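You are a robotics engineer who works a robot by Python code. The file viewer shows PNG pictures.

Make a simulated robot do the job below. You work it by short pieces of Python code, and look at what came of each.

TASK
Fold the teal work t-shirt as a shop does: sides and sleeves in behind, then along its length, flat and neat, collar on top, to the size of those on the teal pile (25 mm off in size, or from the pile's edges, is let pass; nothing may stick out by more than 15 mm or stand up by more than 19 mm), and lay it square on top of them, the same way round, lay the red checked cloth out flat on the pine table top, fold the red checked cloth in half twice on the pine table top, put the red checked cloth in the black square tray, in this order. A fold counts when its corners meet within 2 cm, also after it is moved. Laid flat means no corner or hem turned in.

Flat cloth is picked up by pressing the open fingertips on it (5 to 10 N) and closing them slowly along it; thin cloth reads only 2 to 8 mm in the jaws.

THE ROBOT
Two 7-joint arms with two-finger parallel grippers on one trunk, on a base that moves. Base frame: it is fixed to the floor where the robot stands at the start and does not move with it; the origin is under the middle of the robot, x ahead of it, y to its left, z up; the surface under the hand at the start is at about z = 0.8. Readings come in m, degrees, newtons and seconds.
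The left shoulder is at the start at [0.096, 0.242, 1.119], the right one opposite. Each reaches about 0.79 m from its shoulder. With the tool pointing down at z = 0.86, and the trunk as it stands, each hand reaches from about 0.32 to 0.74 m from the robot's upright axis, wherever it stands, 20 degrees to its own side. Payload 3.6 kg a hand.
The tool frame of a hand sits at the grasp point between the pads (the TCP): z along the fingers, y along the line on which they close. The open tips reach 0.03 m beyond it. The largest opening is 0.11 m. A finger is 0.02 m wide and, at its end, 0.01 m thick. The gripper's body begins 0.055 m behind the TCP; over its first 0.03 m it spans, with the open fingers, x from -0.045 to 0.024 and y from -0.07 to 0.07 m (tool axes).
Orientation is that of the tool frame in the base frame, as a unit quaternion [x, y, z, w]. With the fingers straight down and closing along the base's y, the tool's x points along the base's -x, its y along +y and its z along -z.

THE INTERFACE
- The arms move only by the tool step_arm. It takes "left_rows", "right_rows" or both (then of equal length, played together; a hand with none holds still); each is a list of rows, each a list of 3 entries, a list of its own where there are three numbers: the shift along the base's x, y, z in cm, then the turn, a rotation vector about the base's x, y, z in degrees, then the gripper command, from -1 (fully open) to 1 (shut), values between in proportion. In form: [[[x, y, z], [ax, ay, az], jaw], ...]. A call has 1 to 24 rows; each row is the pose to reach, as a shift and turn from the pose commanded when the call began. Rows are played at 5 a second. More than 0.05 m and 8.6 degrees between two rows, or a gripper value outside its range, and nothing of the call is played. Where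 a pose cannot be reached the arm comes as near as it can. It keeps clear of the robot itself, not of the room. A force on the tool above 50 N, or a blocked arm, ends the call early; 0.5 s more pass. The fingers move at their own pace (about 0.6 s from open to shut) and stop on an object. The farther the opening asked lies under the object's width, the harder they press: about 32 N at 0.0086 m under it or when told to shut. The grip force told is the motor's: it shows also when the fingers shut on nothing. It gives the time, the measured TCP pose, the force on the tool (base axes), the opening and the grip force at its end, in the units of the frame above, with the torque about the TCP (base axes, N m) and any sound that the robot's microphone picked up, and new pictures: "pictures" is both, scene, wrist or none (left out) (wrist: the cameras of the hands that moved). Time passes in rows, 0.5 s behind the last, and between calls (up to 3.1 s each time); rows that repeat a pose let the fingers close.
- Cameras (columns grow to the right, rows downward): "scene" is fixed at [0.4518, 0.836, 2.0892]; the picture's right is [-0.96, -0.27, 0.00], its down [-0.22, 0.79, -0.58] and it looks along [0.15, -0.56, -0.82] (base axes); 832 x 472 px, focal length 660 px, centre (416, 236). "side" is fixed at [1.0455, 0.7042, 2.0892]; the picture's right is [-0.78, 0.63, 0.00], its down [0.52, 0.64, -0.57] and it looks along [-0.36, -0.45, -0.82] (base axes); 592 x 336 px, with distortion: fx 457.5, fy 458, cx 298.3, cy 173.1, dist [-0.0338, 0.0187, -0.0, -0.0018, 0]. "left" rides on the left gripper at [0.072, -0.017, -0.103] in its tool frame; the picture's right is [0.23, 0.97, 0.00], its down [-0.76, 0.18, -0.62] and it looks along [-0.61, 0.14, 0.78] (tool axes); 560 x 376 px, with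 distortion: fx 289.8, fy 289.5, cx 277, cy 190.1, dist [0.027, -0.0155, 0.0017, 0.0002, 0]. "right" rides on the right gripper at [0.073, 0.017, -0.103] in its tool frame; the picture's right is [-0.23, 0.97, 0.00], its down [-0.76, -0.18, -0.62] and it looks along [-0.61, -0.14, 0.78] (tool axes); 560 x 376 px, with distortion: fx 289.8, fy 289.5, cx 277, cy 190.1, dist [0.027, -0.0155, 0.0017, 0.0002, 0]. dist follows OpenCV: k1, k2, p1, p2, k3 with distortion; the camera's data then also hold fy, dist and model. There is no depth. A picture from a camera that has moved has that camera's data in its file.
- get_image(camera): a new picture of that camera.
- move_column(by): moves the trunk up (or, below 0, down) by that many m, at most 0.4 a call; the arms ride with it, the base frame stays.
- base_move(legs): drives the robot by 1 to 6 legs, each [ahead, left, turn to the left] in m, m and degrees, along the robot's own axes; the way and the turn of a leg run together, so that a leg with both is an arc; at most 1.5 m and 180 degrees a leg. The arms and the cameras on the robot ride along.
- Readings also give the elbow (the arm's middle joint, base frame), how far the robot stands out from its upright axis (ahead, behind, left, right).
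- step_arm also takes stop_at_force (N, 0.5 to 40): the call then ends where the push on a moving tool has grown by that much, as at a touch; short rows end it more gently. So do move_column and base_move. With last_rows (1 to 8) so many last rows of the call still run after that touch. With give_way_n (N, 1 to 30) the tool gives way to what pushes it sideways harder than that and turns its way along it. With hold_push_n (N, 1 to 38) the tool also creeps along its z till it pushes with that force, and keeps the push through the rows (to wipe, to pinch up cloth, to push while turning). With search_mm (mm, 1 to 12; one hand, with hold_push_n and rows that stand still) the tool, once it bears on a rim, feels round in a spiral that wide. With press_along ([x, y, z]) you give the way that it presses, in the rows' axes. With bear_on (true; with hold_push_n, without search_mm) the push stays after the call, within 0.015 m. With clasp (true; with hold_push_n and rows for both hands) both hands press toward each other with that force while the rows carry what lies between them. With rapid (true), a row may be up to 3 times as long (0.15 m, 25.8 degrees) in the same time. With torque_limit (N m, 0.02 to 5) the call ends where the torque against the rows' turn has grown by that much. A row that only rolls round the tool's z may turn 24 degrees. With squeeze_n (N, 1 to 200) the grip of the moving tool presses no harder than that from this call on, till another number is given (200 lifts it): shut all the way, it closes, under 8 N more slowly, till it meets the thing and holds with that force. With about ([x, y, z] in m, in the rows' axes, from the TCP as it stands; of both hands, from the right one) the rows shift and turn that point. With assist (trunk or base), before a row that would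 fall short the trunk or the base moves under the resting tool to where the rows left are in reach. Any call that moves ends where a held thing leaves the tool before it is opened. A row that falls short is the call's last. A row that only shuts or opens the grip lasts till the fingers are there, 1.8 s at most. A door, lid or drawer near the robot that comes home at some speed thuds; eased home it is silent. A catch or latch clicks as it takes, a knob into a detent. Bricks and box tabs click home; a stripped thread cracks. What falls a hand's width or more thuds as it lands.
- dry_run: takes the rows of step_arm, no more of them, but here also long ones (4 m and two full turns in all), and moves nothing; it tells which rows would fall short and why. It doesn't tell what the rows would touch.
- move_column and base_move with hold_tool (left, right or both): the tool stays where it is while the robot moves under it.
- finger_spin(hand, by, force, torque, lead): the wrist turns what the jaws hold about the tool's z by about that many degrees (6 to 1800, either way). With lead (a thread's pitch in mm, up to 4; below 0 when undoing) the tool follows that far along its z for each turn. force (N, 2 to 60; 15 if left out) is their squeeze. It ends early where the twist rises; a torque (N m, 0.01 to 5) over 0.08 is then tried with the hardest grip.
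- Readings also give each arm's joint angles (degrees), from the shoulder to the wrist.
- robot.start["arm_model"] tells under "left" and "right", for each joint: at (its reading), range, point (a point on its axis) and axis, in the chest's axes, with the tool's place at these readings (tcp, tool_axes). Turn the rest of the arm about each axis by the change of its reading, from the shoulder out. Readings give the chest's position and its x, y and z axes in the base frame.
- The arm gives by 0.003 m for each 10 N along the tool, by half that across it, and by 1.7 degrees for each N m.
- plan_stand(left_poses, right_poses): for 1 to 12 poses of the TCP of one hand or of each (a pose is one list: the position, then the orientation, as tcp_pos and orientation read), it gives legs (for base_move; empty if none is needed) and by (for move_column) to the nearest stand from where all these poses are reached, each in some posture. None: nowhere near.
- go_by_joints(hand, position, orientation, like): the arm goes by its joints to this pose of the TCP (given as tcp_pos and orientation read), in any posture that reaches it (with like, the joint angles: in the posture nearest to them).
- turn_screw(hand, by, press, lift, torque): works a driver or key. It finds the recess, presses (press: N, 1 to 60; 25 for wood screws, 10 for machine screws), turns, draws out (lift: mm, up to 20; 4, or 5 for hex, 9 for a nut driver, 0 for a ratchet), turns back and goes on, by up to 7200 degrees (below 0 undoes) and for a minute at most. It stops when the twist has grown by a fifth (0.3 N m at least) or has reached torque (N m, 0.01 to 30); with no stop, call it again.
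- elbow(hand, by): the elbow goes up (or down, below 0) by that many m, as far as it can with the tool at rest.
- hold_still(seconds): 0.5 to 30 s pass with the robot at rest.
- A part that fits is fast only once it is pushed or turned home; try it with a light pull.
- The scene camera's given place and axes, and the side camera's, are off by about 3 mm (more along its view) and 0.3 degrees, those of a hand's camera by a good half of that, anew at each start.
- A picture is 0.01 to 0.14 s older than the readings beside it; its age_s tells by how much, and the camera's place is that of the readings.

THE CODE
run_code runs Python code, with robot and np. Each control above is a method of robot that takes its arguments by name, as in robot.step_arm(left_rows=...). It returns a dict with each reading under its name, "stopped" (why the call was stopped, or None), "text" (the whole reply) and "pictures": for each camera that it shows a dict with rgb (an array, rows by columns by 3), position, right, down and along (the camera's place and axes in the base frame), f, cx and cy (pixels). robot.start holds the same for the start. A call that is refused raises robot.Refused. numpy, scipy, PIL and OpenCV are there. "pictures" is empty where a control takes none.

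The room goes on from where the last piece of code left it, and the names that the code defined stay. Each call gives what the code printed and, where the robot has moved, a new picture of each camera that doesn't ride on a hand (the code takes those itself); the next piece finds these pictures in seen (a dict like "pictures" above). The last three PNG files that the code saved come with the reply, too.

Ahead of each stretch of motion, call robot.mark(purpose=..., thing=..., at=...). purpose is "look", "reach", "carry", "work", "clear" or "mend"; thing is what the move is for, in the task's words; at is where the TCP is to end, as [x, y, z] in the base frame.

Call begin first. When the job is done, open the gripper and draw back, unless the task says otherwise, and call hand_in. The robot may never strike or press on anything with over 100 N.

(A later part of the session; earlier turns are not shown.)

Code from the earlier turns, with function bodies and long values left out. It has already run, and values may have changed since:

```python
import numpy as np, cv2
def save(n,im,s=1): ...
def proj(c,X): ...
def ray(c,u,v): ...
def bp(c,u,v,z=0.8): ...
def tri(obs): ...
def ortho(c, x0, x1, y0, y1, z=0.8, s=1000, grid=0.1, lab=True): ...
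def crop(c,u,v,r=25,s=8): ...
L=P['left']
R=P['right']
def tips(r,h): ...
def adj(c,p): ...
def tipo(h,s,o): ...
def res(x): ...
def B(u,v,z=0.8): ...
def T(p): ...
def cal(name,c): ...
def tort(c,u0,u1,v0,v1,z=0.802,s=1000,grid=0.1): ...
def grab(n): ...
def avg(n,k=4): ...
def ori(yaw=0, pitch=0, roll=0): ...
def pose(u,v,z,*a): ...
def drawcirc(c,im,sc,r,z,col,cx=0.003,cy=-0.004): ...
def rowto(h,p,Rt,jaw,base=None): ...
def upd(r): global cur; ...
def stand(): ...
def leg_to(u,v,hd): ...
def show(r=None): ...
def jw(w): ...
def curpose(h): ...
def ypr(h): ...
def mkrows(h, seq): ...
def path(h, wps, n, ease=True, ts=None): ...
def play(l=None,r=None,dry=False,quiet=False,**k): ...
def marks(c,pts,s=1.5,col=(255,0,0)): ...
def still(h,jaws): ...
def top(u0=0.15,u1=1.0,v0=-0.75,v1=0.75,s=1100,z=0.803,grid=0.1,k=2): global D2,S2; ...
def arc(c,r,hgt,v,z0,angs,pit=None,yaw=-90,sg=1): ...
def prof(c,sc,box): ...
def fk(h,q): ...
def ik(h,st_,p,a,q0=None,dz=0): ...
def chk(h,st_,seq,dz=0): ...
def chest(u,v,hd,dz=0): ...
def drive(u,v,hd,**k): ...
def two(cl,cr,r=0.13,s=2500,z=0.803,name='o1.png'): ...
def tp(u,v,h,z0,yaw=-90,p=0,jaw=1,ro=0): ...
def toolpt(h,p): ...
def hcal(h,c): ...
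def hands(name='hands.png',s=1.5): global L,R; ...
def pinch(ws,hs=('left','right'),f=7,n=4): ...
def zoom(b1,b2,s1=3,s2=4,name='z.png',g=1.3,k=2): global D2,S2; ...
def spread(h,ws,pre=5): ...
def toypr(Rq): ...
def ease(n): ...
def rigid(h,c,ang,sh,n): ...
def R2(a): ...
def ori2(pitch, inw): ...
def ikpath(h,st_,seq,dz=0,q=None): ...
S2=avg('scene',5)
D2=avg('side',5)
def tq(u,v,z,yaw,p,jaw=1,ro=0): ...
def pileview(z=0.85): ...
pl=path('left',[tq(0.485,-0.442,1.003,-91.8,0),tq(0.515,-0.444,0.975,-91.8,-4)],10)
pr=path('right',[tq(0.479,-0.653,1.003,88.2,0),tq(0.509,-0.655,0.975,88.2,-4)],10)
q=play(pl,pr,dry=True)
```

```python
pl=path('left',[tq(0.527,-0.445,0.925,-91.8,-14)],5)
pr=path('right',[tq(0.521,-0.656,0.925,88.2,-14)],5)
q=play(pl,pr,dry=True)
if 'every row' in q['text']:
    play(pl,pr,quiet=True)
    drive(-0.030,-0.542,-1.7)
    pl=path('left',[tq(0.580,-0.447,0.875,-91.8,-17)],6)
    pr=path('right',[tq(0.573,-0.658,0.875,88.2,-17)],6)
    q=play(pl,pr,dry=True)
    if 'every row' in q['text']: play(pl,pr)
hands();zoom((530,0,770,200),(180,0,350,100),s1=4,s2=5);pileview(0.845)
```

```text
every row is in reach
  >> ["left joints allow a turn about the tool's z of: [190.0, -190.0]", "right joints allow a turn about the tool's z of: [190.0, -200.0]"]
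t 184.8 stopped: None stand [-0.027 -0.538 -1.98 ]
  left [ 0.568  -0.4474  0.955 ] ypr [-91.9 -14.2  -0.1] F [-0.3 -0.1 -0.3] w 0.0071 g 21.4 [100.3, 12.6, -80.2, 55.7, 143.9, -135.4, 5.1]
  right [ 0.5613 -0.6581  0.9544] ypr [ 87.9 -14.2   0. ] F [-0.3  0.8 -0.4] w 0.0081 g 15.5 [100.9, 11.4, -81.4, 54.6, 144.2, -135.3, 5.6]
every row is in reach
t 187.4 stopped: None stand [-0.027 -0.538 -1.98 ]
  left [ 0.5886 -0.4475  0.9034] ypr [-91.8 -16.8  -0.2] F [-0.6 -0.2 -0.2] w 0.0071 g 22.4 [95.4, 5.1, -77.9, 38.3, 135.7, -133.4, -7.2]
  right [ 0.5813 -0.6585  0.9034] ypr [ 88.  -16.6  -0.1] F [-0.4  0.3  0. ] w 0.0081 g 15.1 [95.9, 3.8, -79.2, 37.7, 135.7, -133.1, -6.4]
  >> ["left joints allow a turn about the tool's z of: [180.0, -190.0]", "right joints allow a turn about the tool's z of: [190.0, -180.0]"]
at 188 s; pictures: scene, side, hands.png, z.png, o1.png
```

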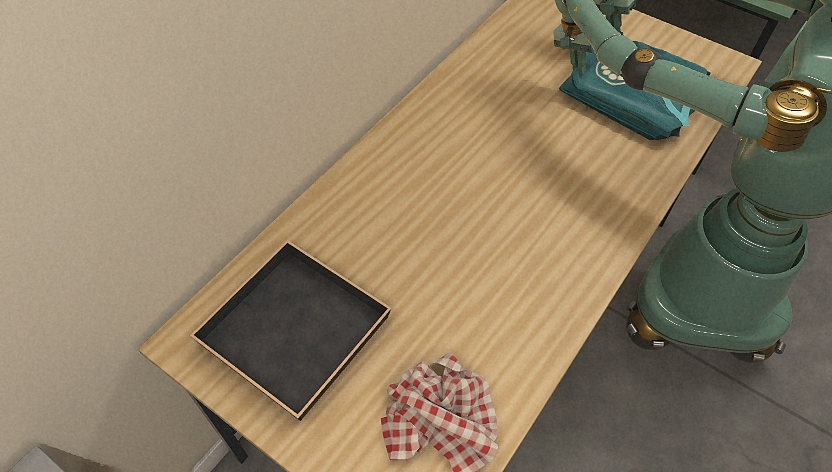

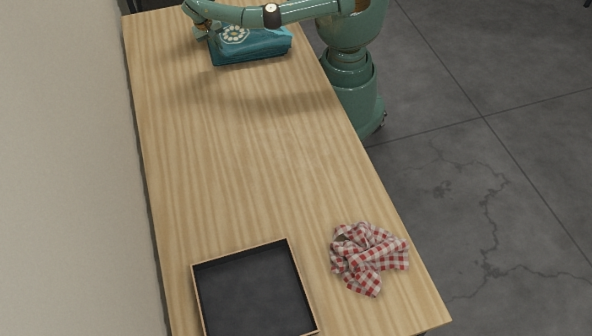

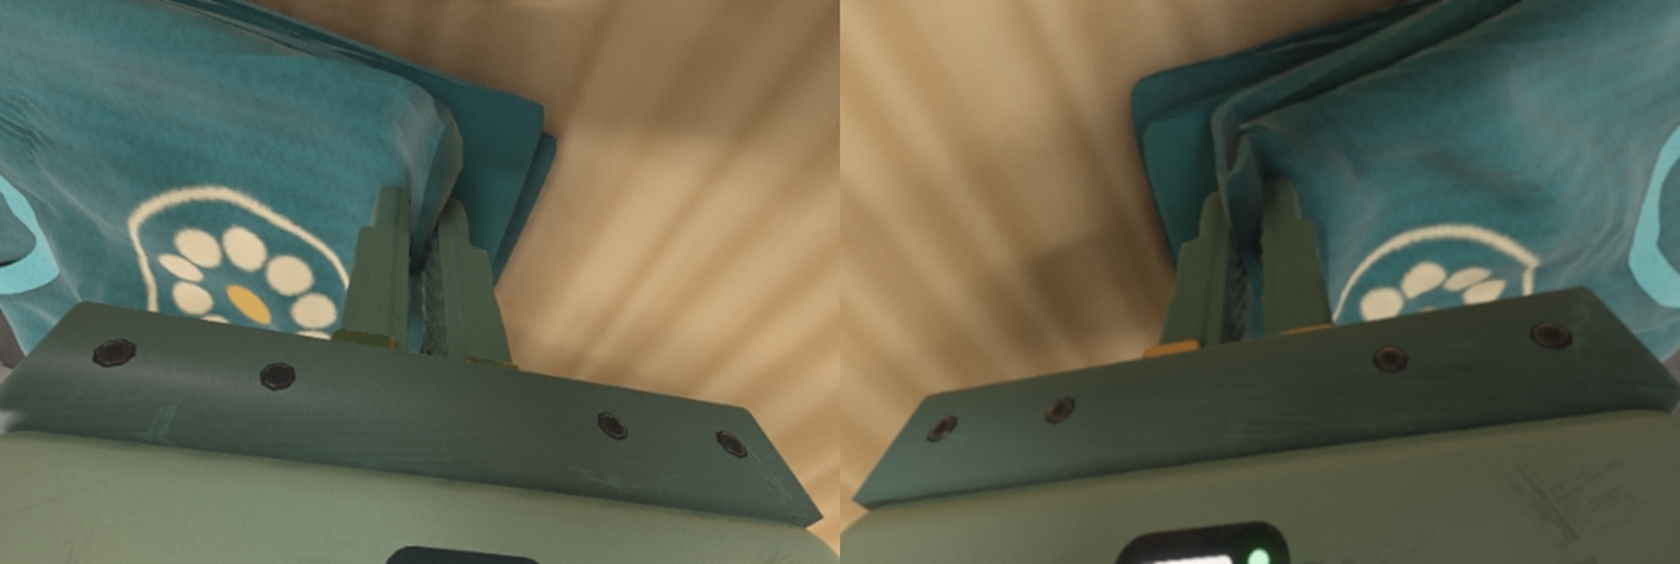

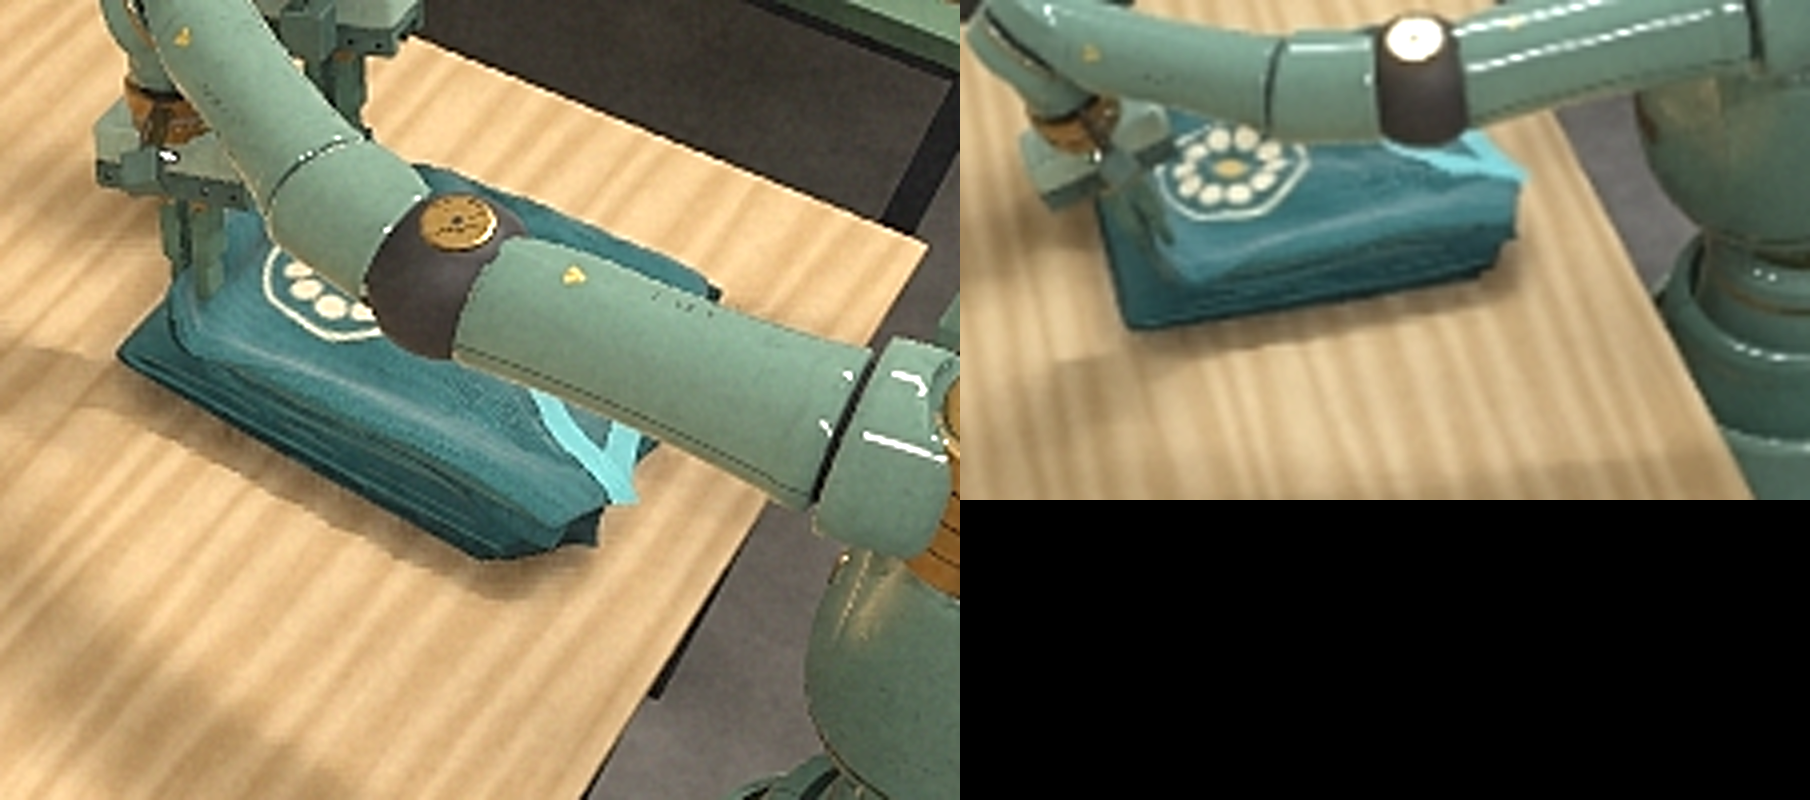

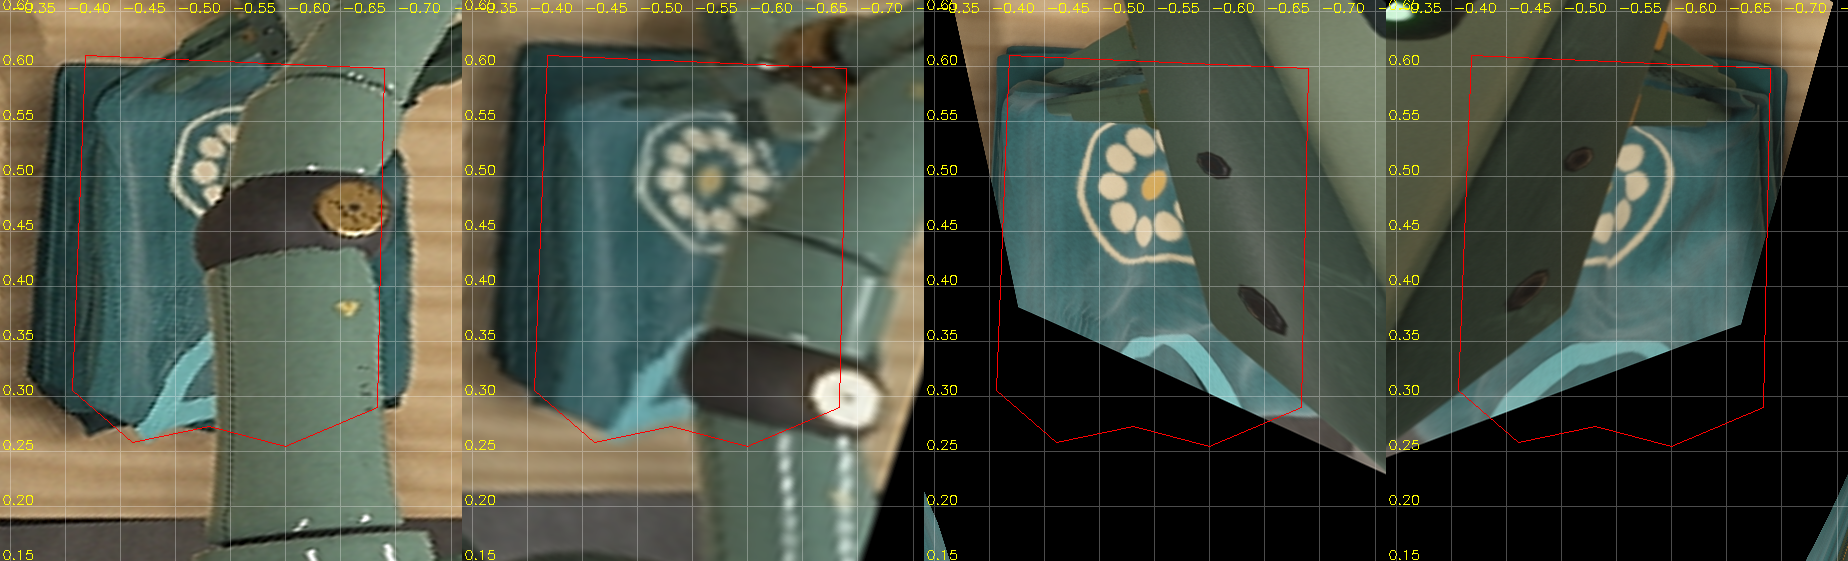

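```python
j=jw(0.055)
pl=path('left',[tq(0.589,-0.4475,0.858,-91.8,-15)],3)
pr=path('right',[tq(0.582,-0.6585,0.858,88.2,-15)],3)
q=play(pl,pr,dry=True)
if 'every row' in q['text']:
    play(pl,pr,quiet=True)
    robot.mark(purpose='clear',thing='teal work t-shirt on the pile',at=B(0.63,-0.448,0.93).tolist())
    pl=path('left',[tq(0.603,-0.448,0.862,-91.8,-9,j),tq(0.632,-0.449,0.866,-91.8,2,j),tq(0.645,-0.449,0.91,-91.8,8,j)],10,ts=[0.3,0.65,1],ease=False)
    pr=path('right',[tq(0.596,-0.659,0.862,88.2,-9,j),tq(0.625,-0.660,0.866,88.2,2,j),tq(0.638,-0.660,0.91,88.2,8,j)],10,ts=[0.3,0.65,1],ease=False)
    q=play(pl,pr,dry=True)
    if 'every row' in q['text']: play(pl,pr)
hands();zoom((530,0,770,200),(180,0,350,100),s1=4,s2=5);pileview(0.85)
```

```text
every row is in reach
  >> ["left joints allow a turn about the tool's z of: [170.0, -200.0]", "right joints allow a turn about the tool's z of: [200.0, -160.0]"]
every row is in reach
t 191.7 stopped: None stand [-0.027 -0.538 -1.98 ]
  left [ 0.6418 -0.4488  0.9397] ypr [-91.5   7.8  -0.1] F [-0.1 -0.4 -0.4] w 0.0547 g 0.1 [97.2, 12.0, -75.9, 55.2, 109.8, -112.2, -11.6]
  right [ 0.635  -0.6607  0.9397] ypr [88.4  8.1  0.2] F [-0.2  0.2  0.4] w 0.0547 g 0.1 [97.6, 11.5, -76.8, 55.1, 110.0, -110.9, -12.1]
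  >> ["left joints allow a turn about the tool's z of: [160.0, -190.0]", "right joints allow a turn about the tool's z of: [190.0, -160.0]"]
at 192 s; pictures: scene, side, hands.png, z.png, o1.png
```

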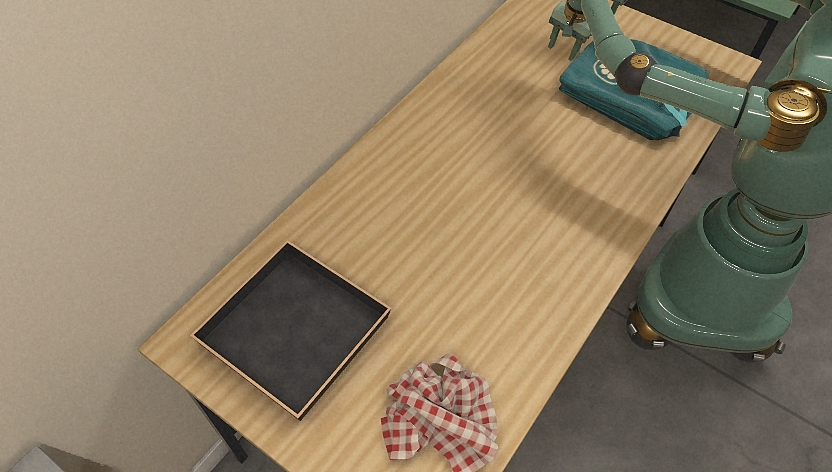

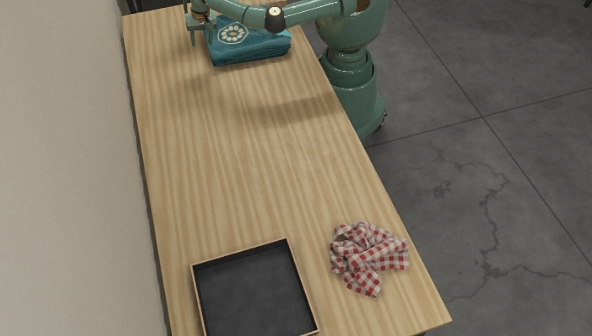

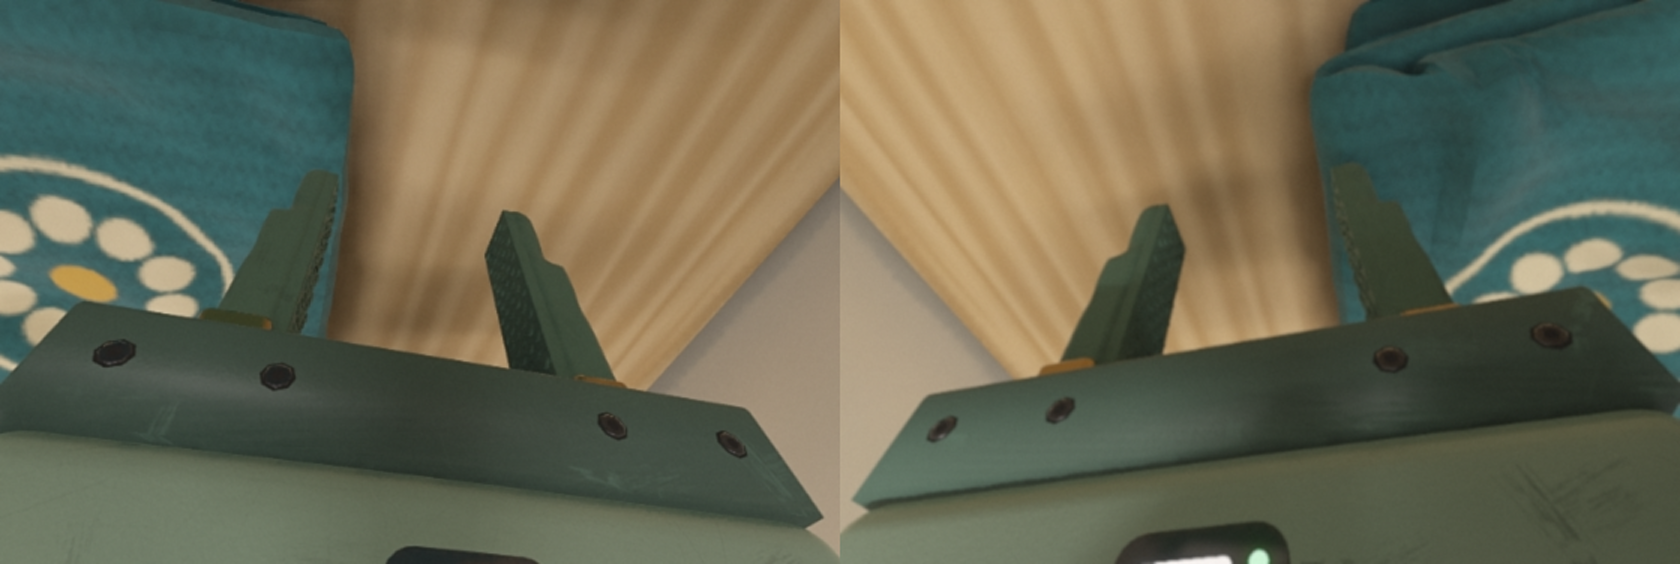

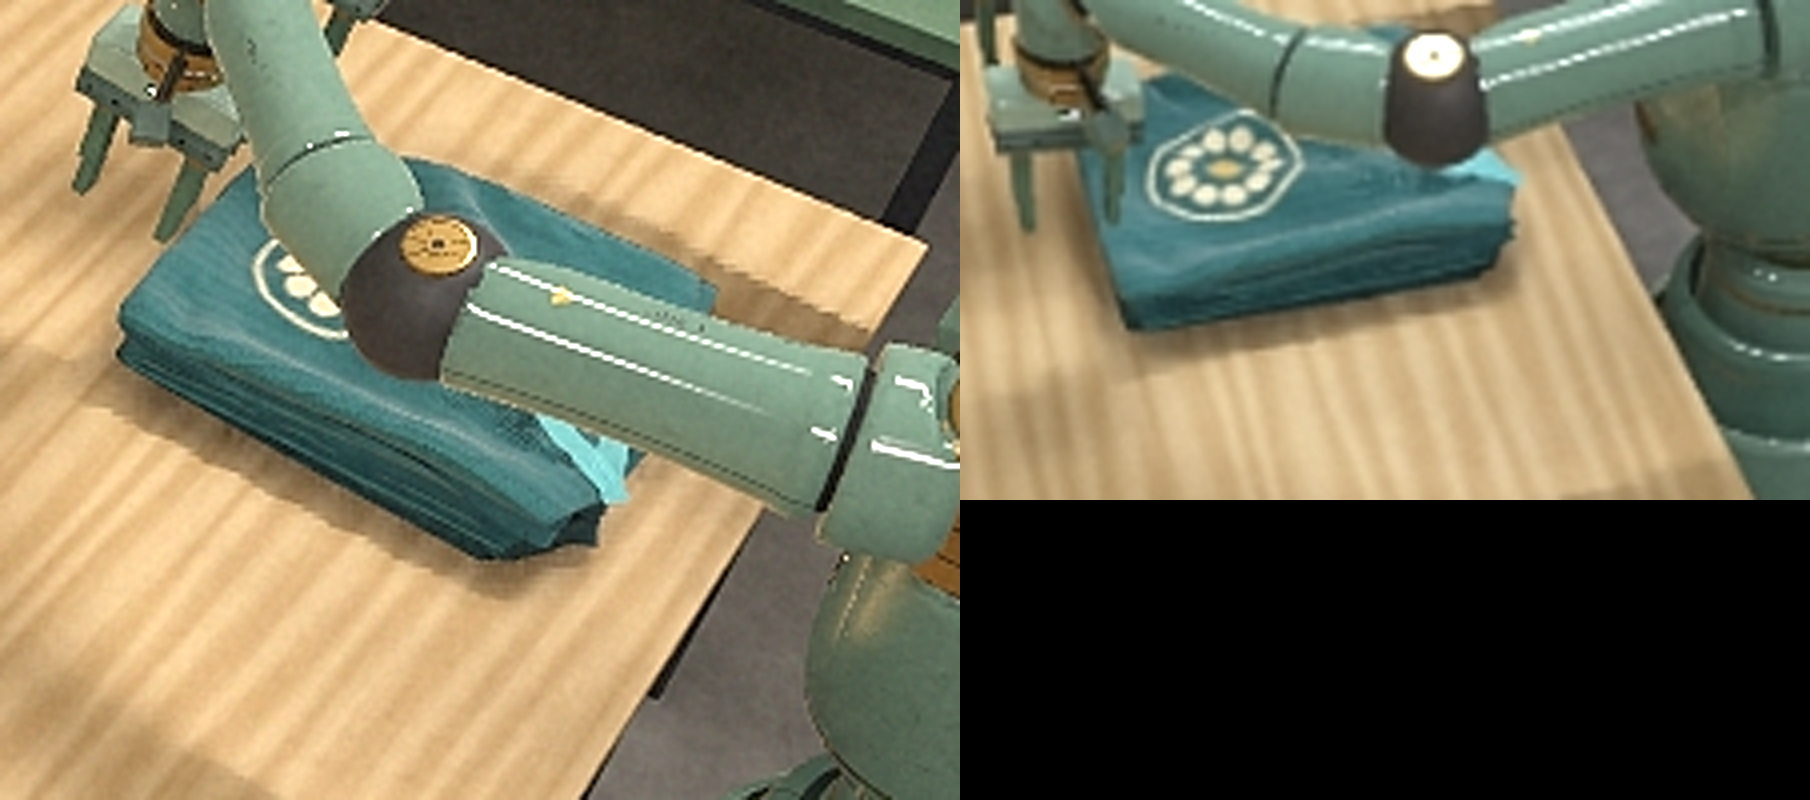

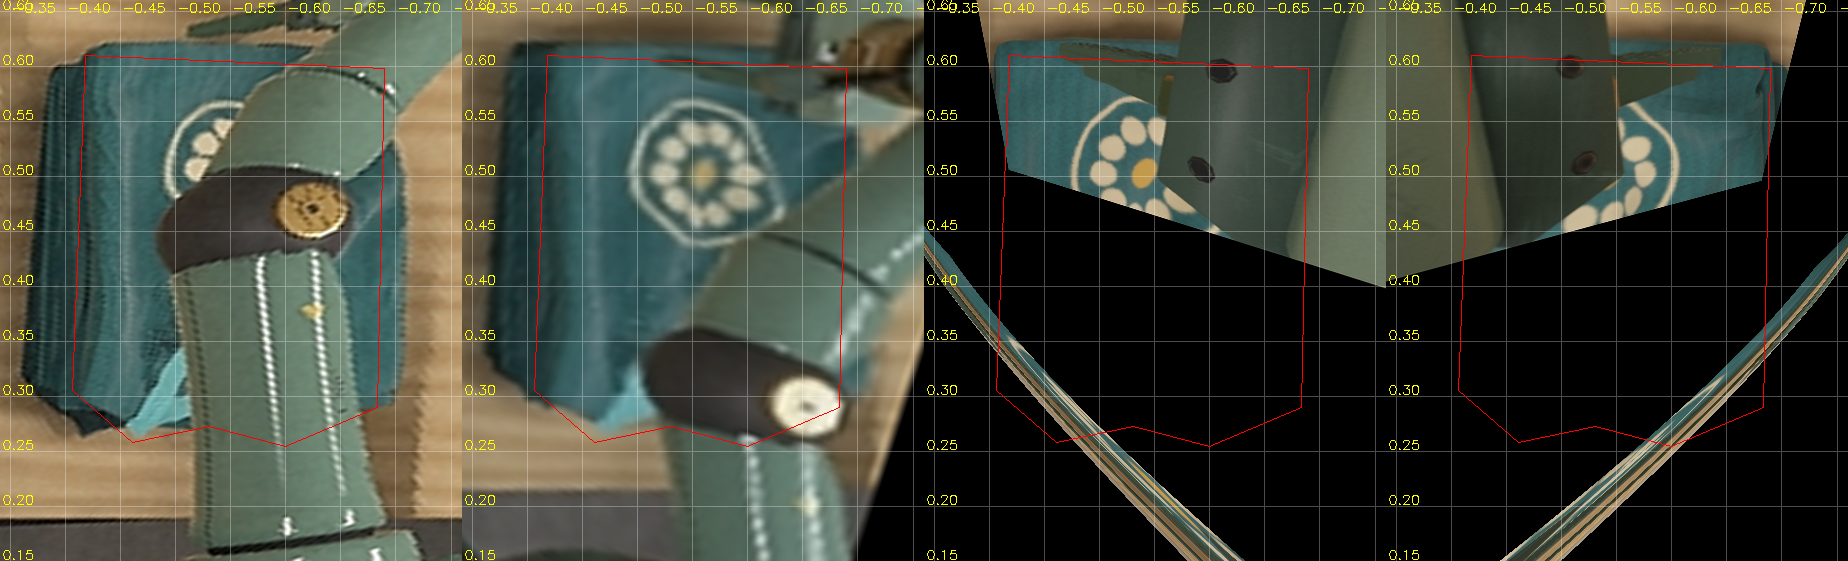

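```python
robot.mark(purpose='clear',thing='teal work t-shirt on the pile',at=B(0.42,-0.40,1.07).tolist())
pl=path('left',[(0.56,-0.42,1.03,-91,5,0,j),(0.43,-0.40,1.07,-90,3,0,j)],9)
pr=path('right',[(0.555,-0.69,1.03,89,5,0,j),(0.43,-0.70,1.07,90,3,0,j)],9)
q=play(pl,pr,dry=True)
if 'every row' in q['text']: play(pl,pr)
def havg(k=5):
    global L,R
    out=[]
    for h in('left','right'):
        cs=[robot.get_image(camera=h)['pictures'][h] for i in range(k)];c=hcal(h,cs[-1]);c['rgb']=np.mean([q['rgb'].astype(float) for q in cs],0).round().astype(np.uint8);out.append(c)
    L,R=out
havg();save('hands.png',np.hstack([L['rgb'],R['rgb']]),1.7)
zoom((530,0,770,200),(180,0,350,100),s1=4,s2=5,k=4);pileview(0.858)
```

```text
every row is in reach
t 193.9 stopped: None stand [-0.027 -0.538 -1.98 ]
  left [ 0.4295 -0.3994  1.0701] ypr [-90.    3.4  -0.1] F [-0.1 -0.1  0. ] w 0.0547 g 0.1 [120.8, 39.4, -84.7, 112.2, 149.2, -123.1, 29.1]
  right [ 0.429  -0.6997  1.0695] ypr [89.6  3.   0.1] F [-0.1  0.3 -0.2] w 0.0547 g 0.1 [120.2, 38.2, -84.7, 109.8, 148.8, -123.1, 24.8]
  >> ["left joints allow a turn about the tool's z of: [220.0, -190.0]", "right joints allow a turn about the tool's z of: [200.0, -220.0]"]
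at 194 s; pictures: scene, side, hands.png, z.png, o1.png
```

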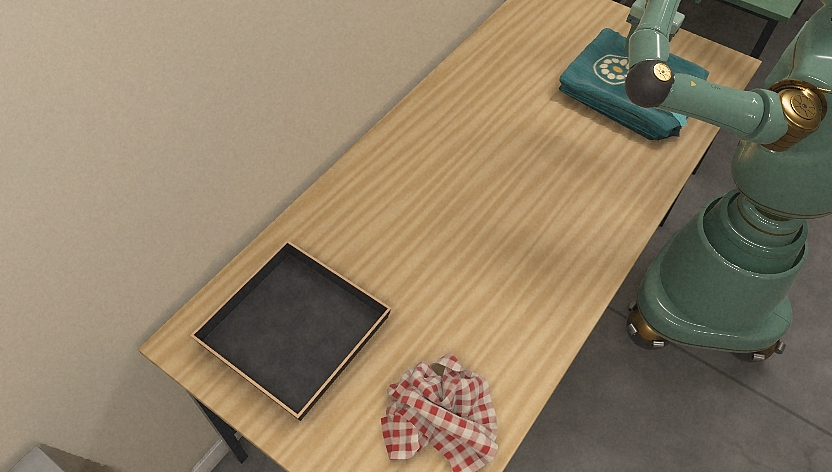

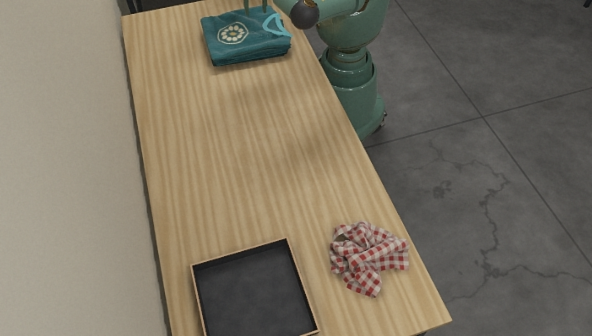

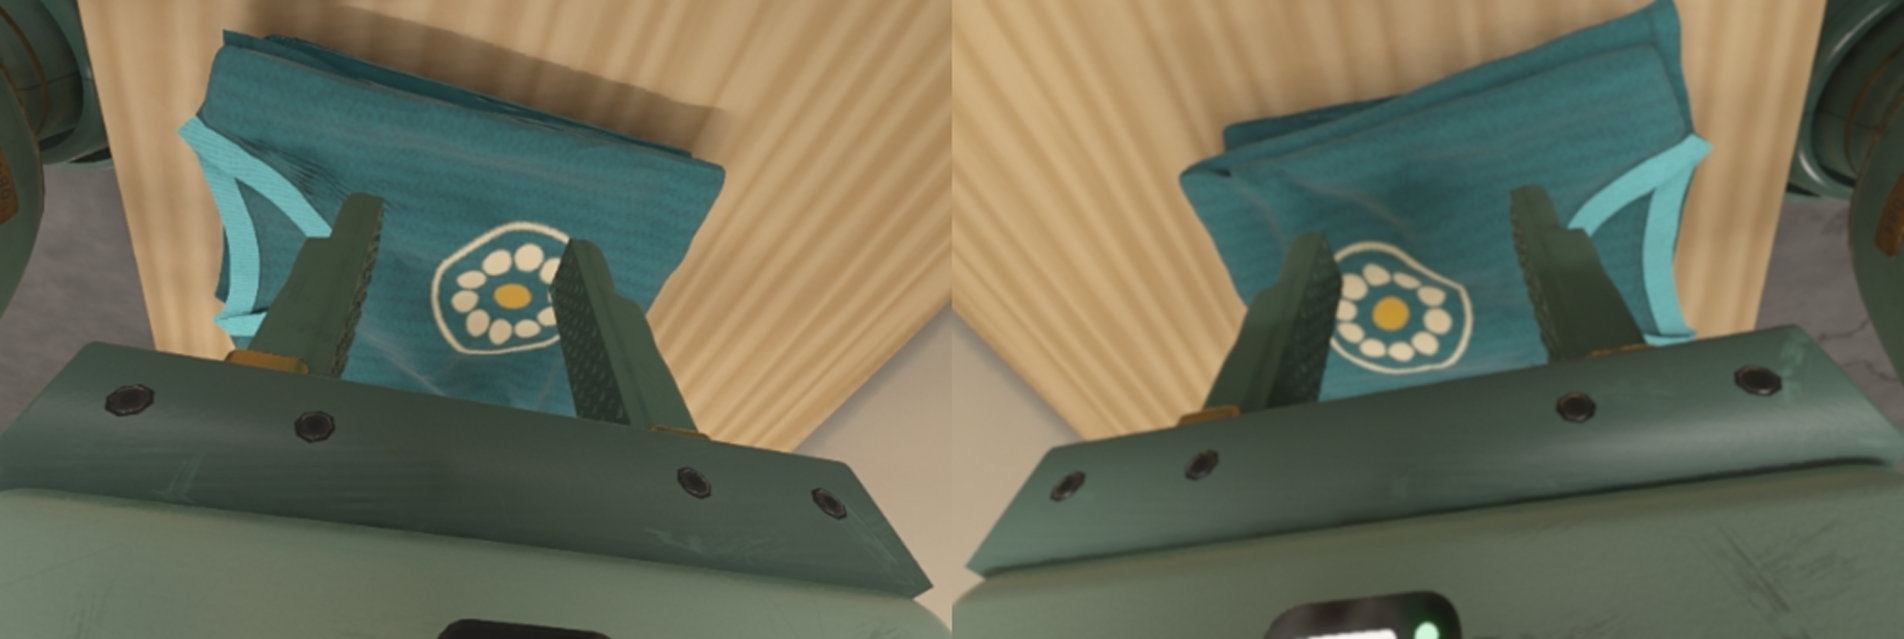

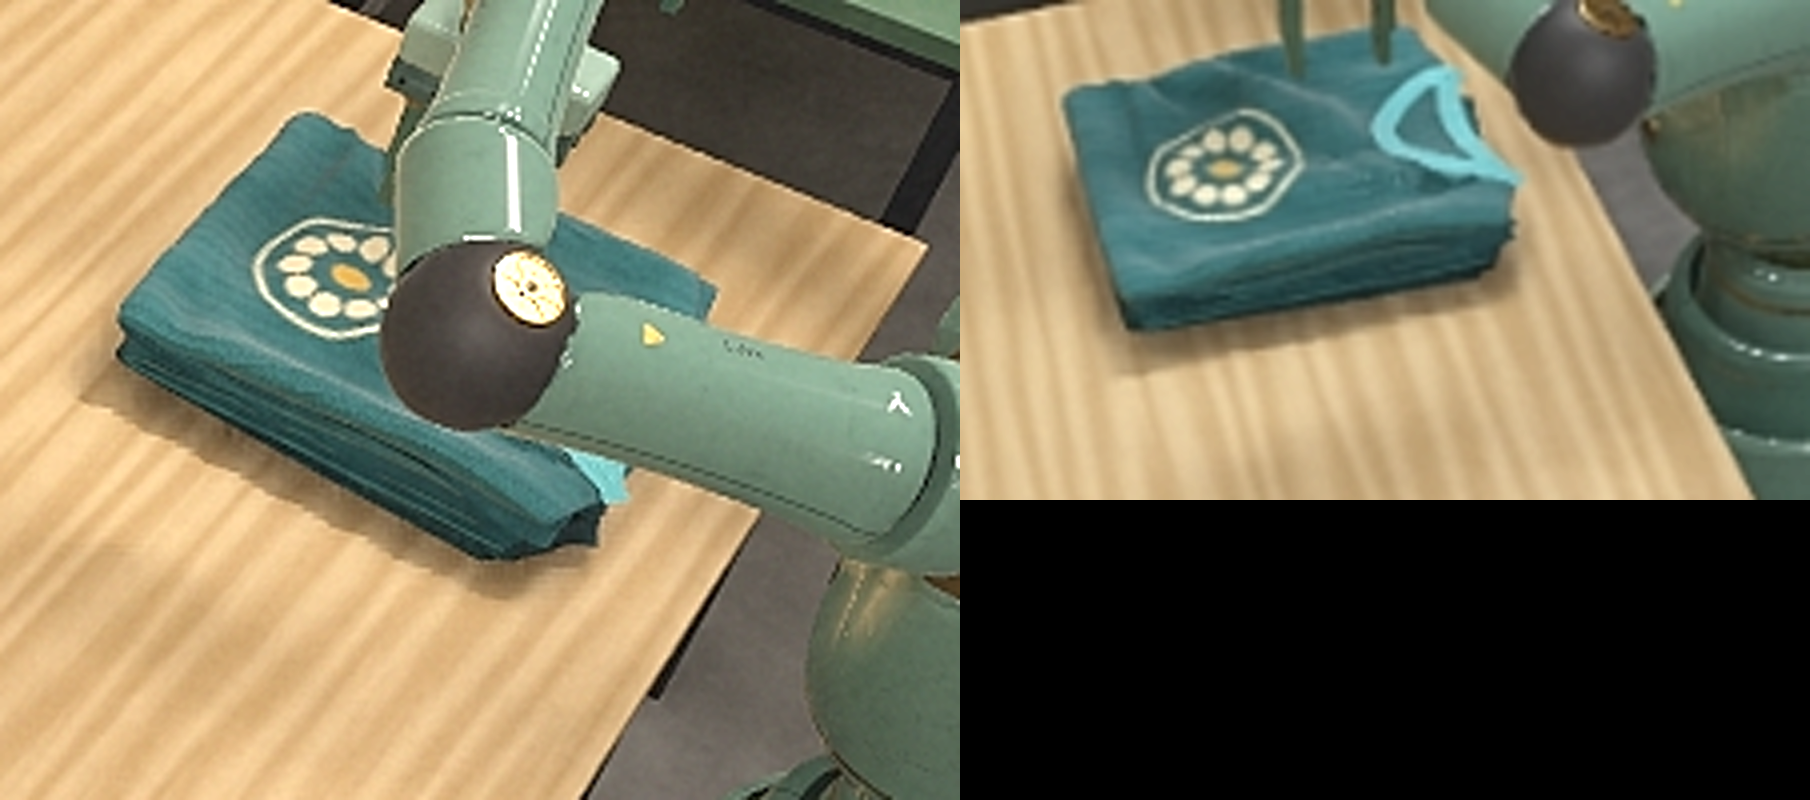

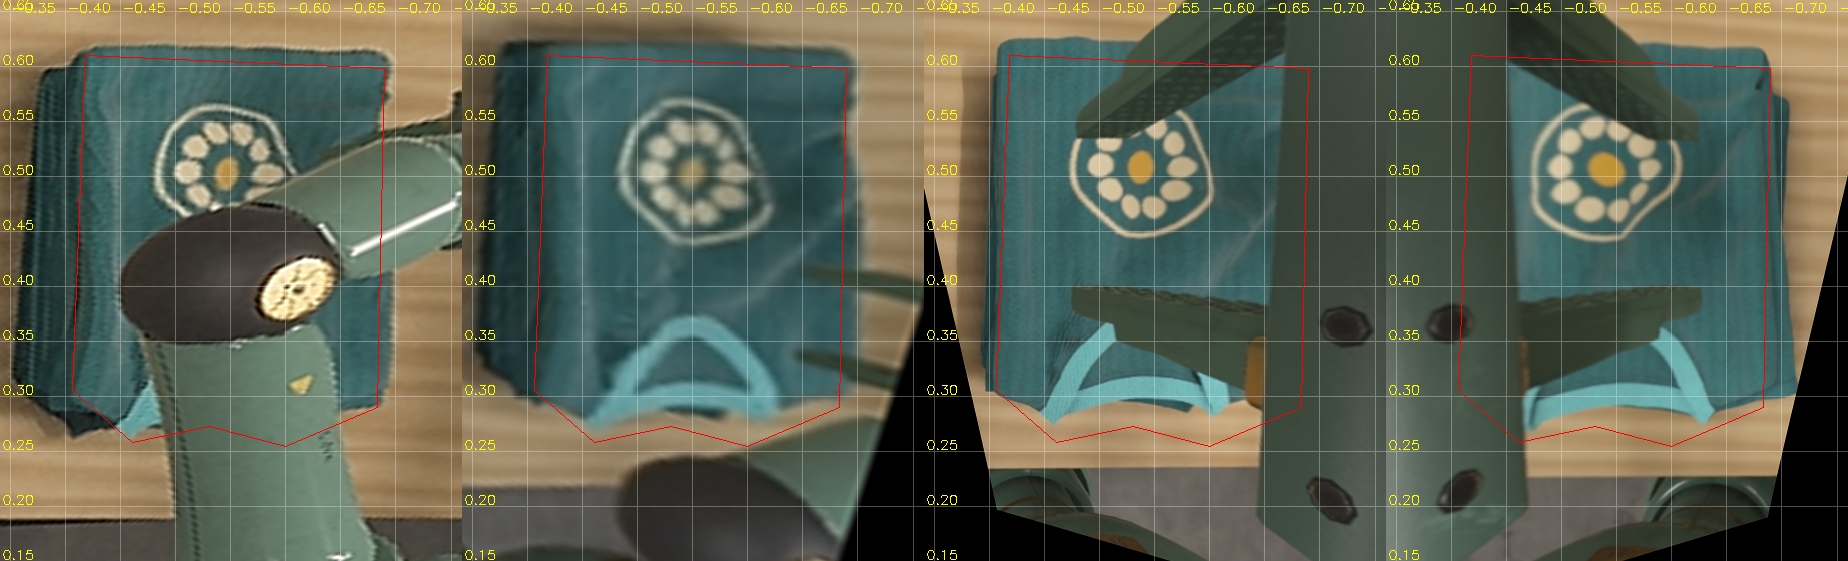

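```python
def big(c,x0,y0,x1,y1,s,g=1.5,step=10):
    im=cv2.resize(c['rgb'][y0:y1,x0:x1],None,fx=s,fy=s,interpolation=cv2.INTER_CUBIC);im=np.clip(im*g,0,255).astype(np.uint8)
    for x in range((x0//step+1)*step,x1,step):
        X=int((x-x0+.5)*s);cv2.line(im,(X,0),(X,6),(255,0,0),1)
        if x%(2*step)==0: cv2.putText(im,str(x),(X-12,18),0,0.4,(255,0,0),1)
    for y in range((y0//step+1)*step,y1,step):
        Y=int((y-y0+.5)*s);cv2.line(im,(0,Y),(6,Y),(255,0,0),1)
        if y%(2*step)==0: cv2.putText(im,str(y),(8,Y+4),0,0.4,(255,0,0),1)
    return im
save('c.png',big(R,120,0,460,160,5.5));save('c2.png',big(L,90,0,440,160,5.3))
save('c3.png',np.hstack([big(S2,660,50,725,150,9),big(D2,245,0,300,60,15)]))
```

```text
at 194 s; pictures: c.png, c2.png, c3.png
```

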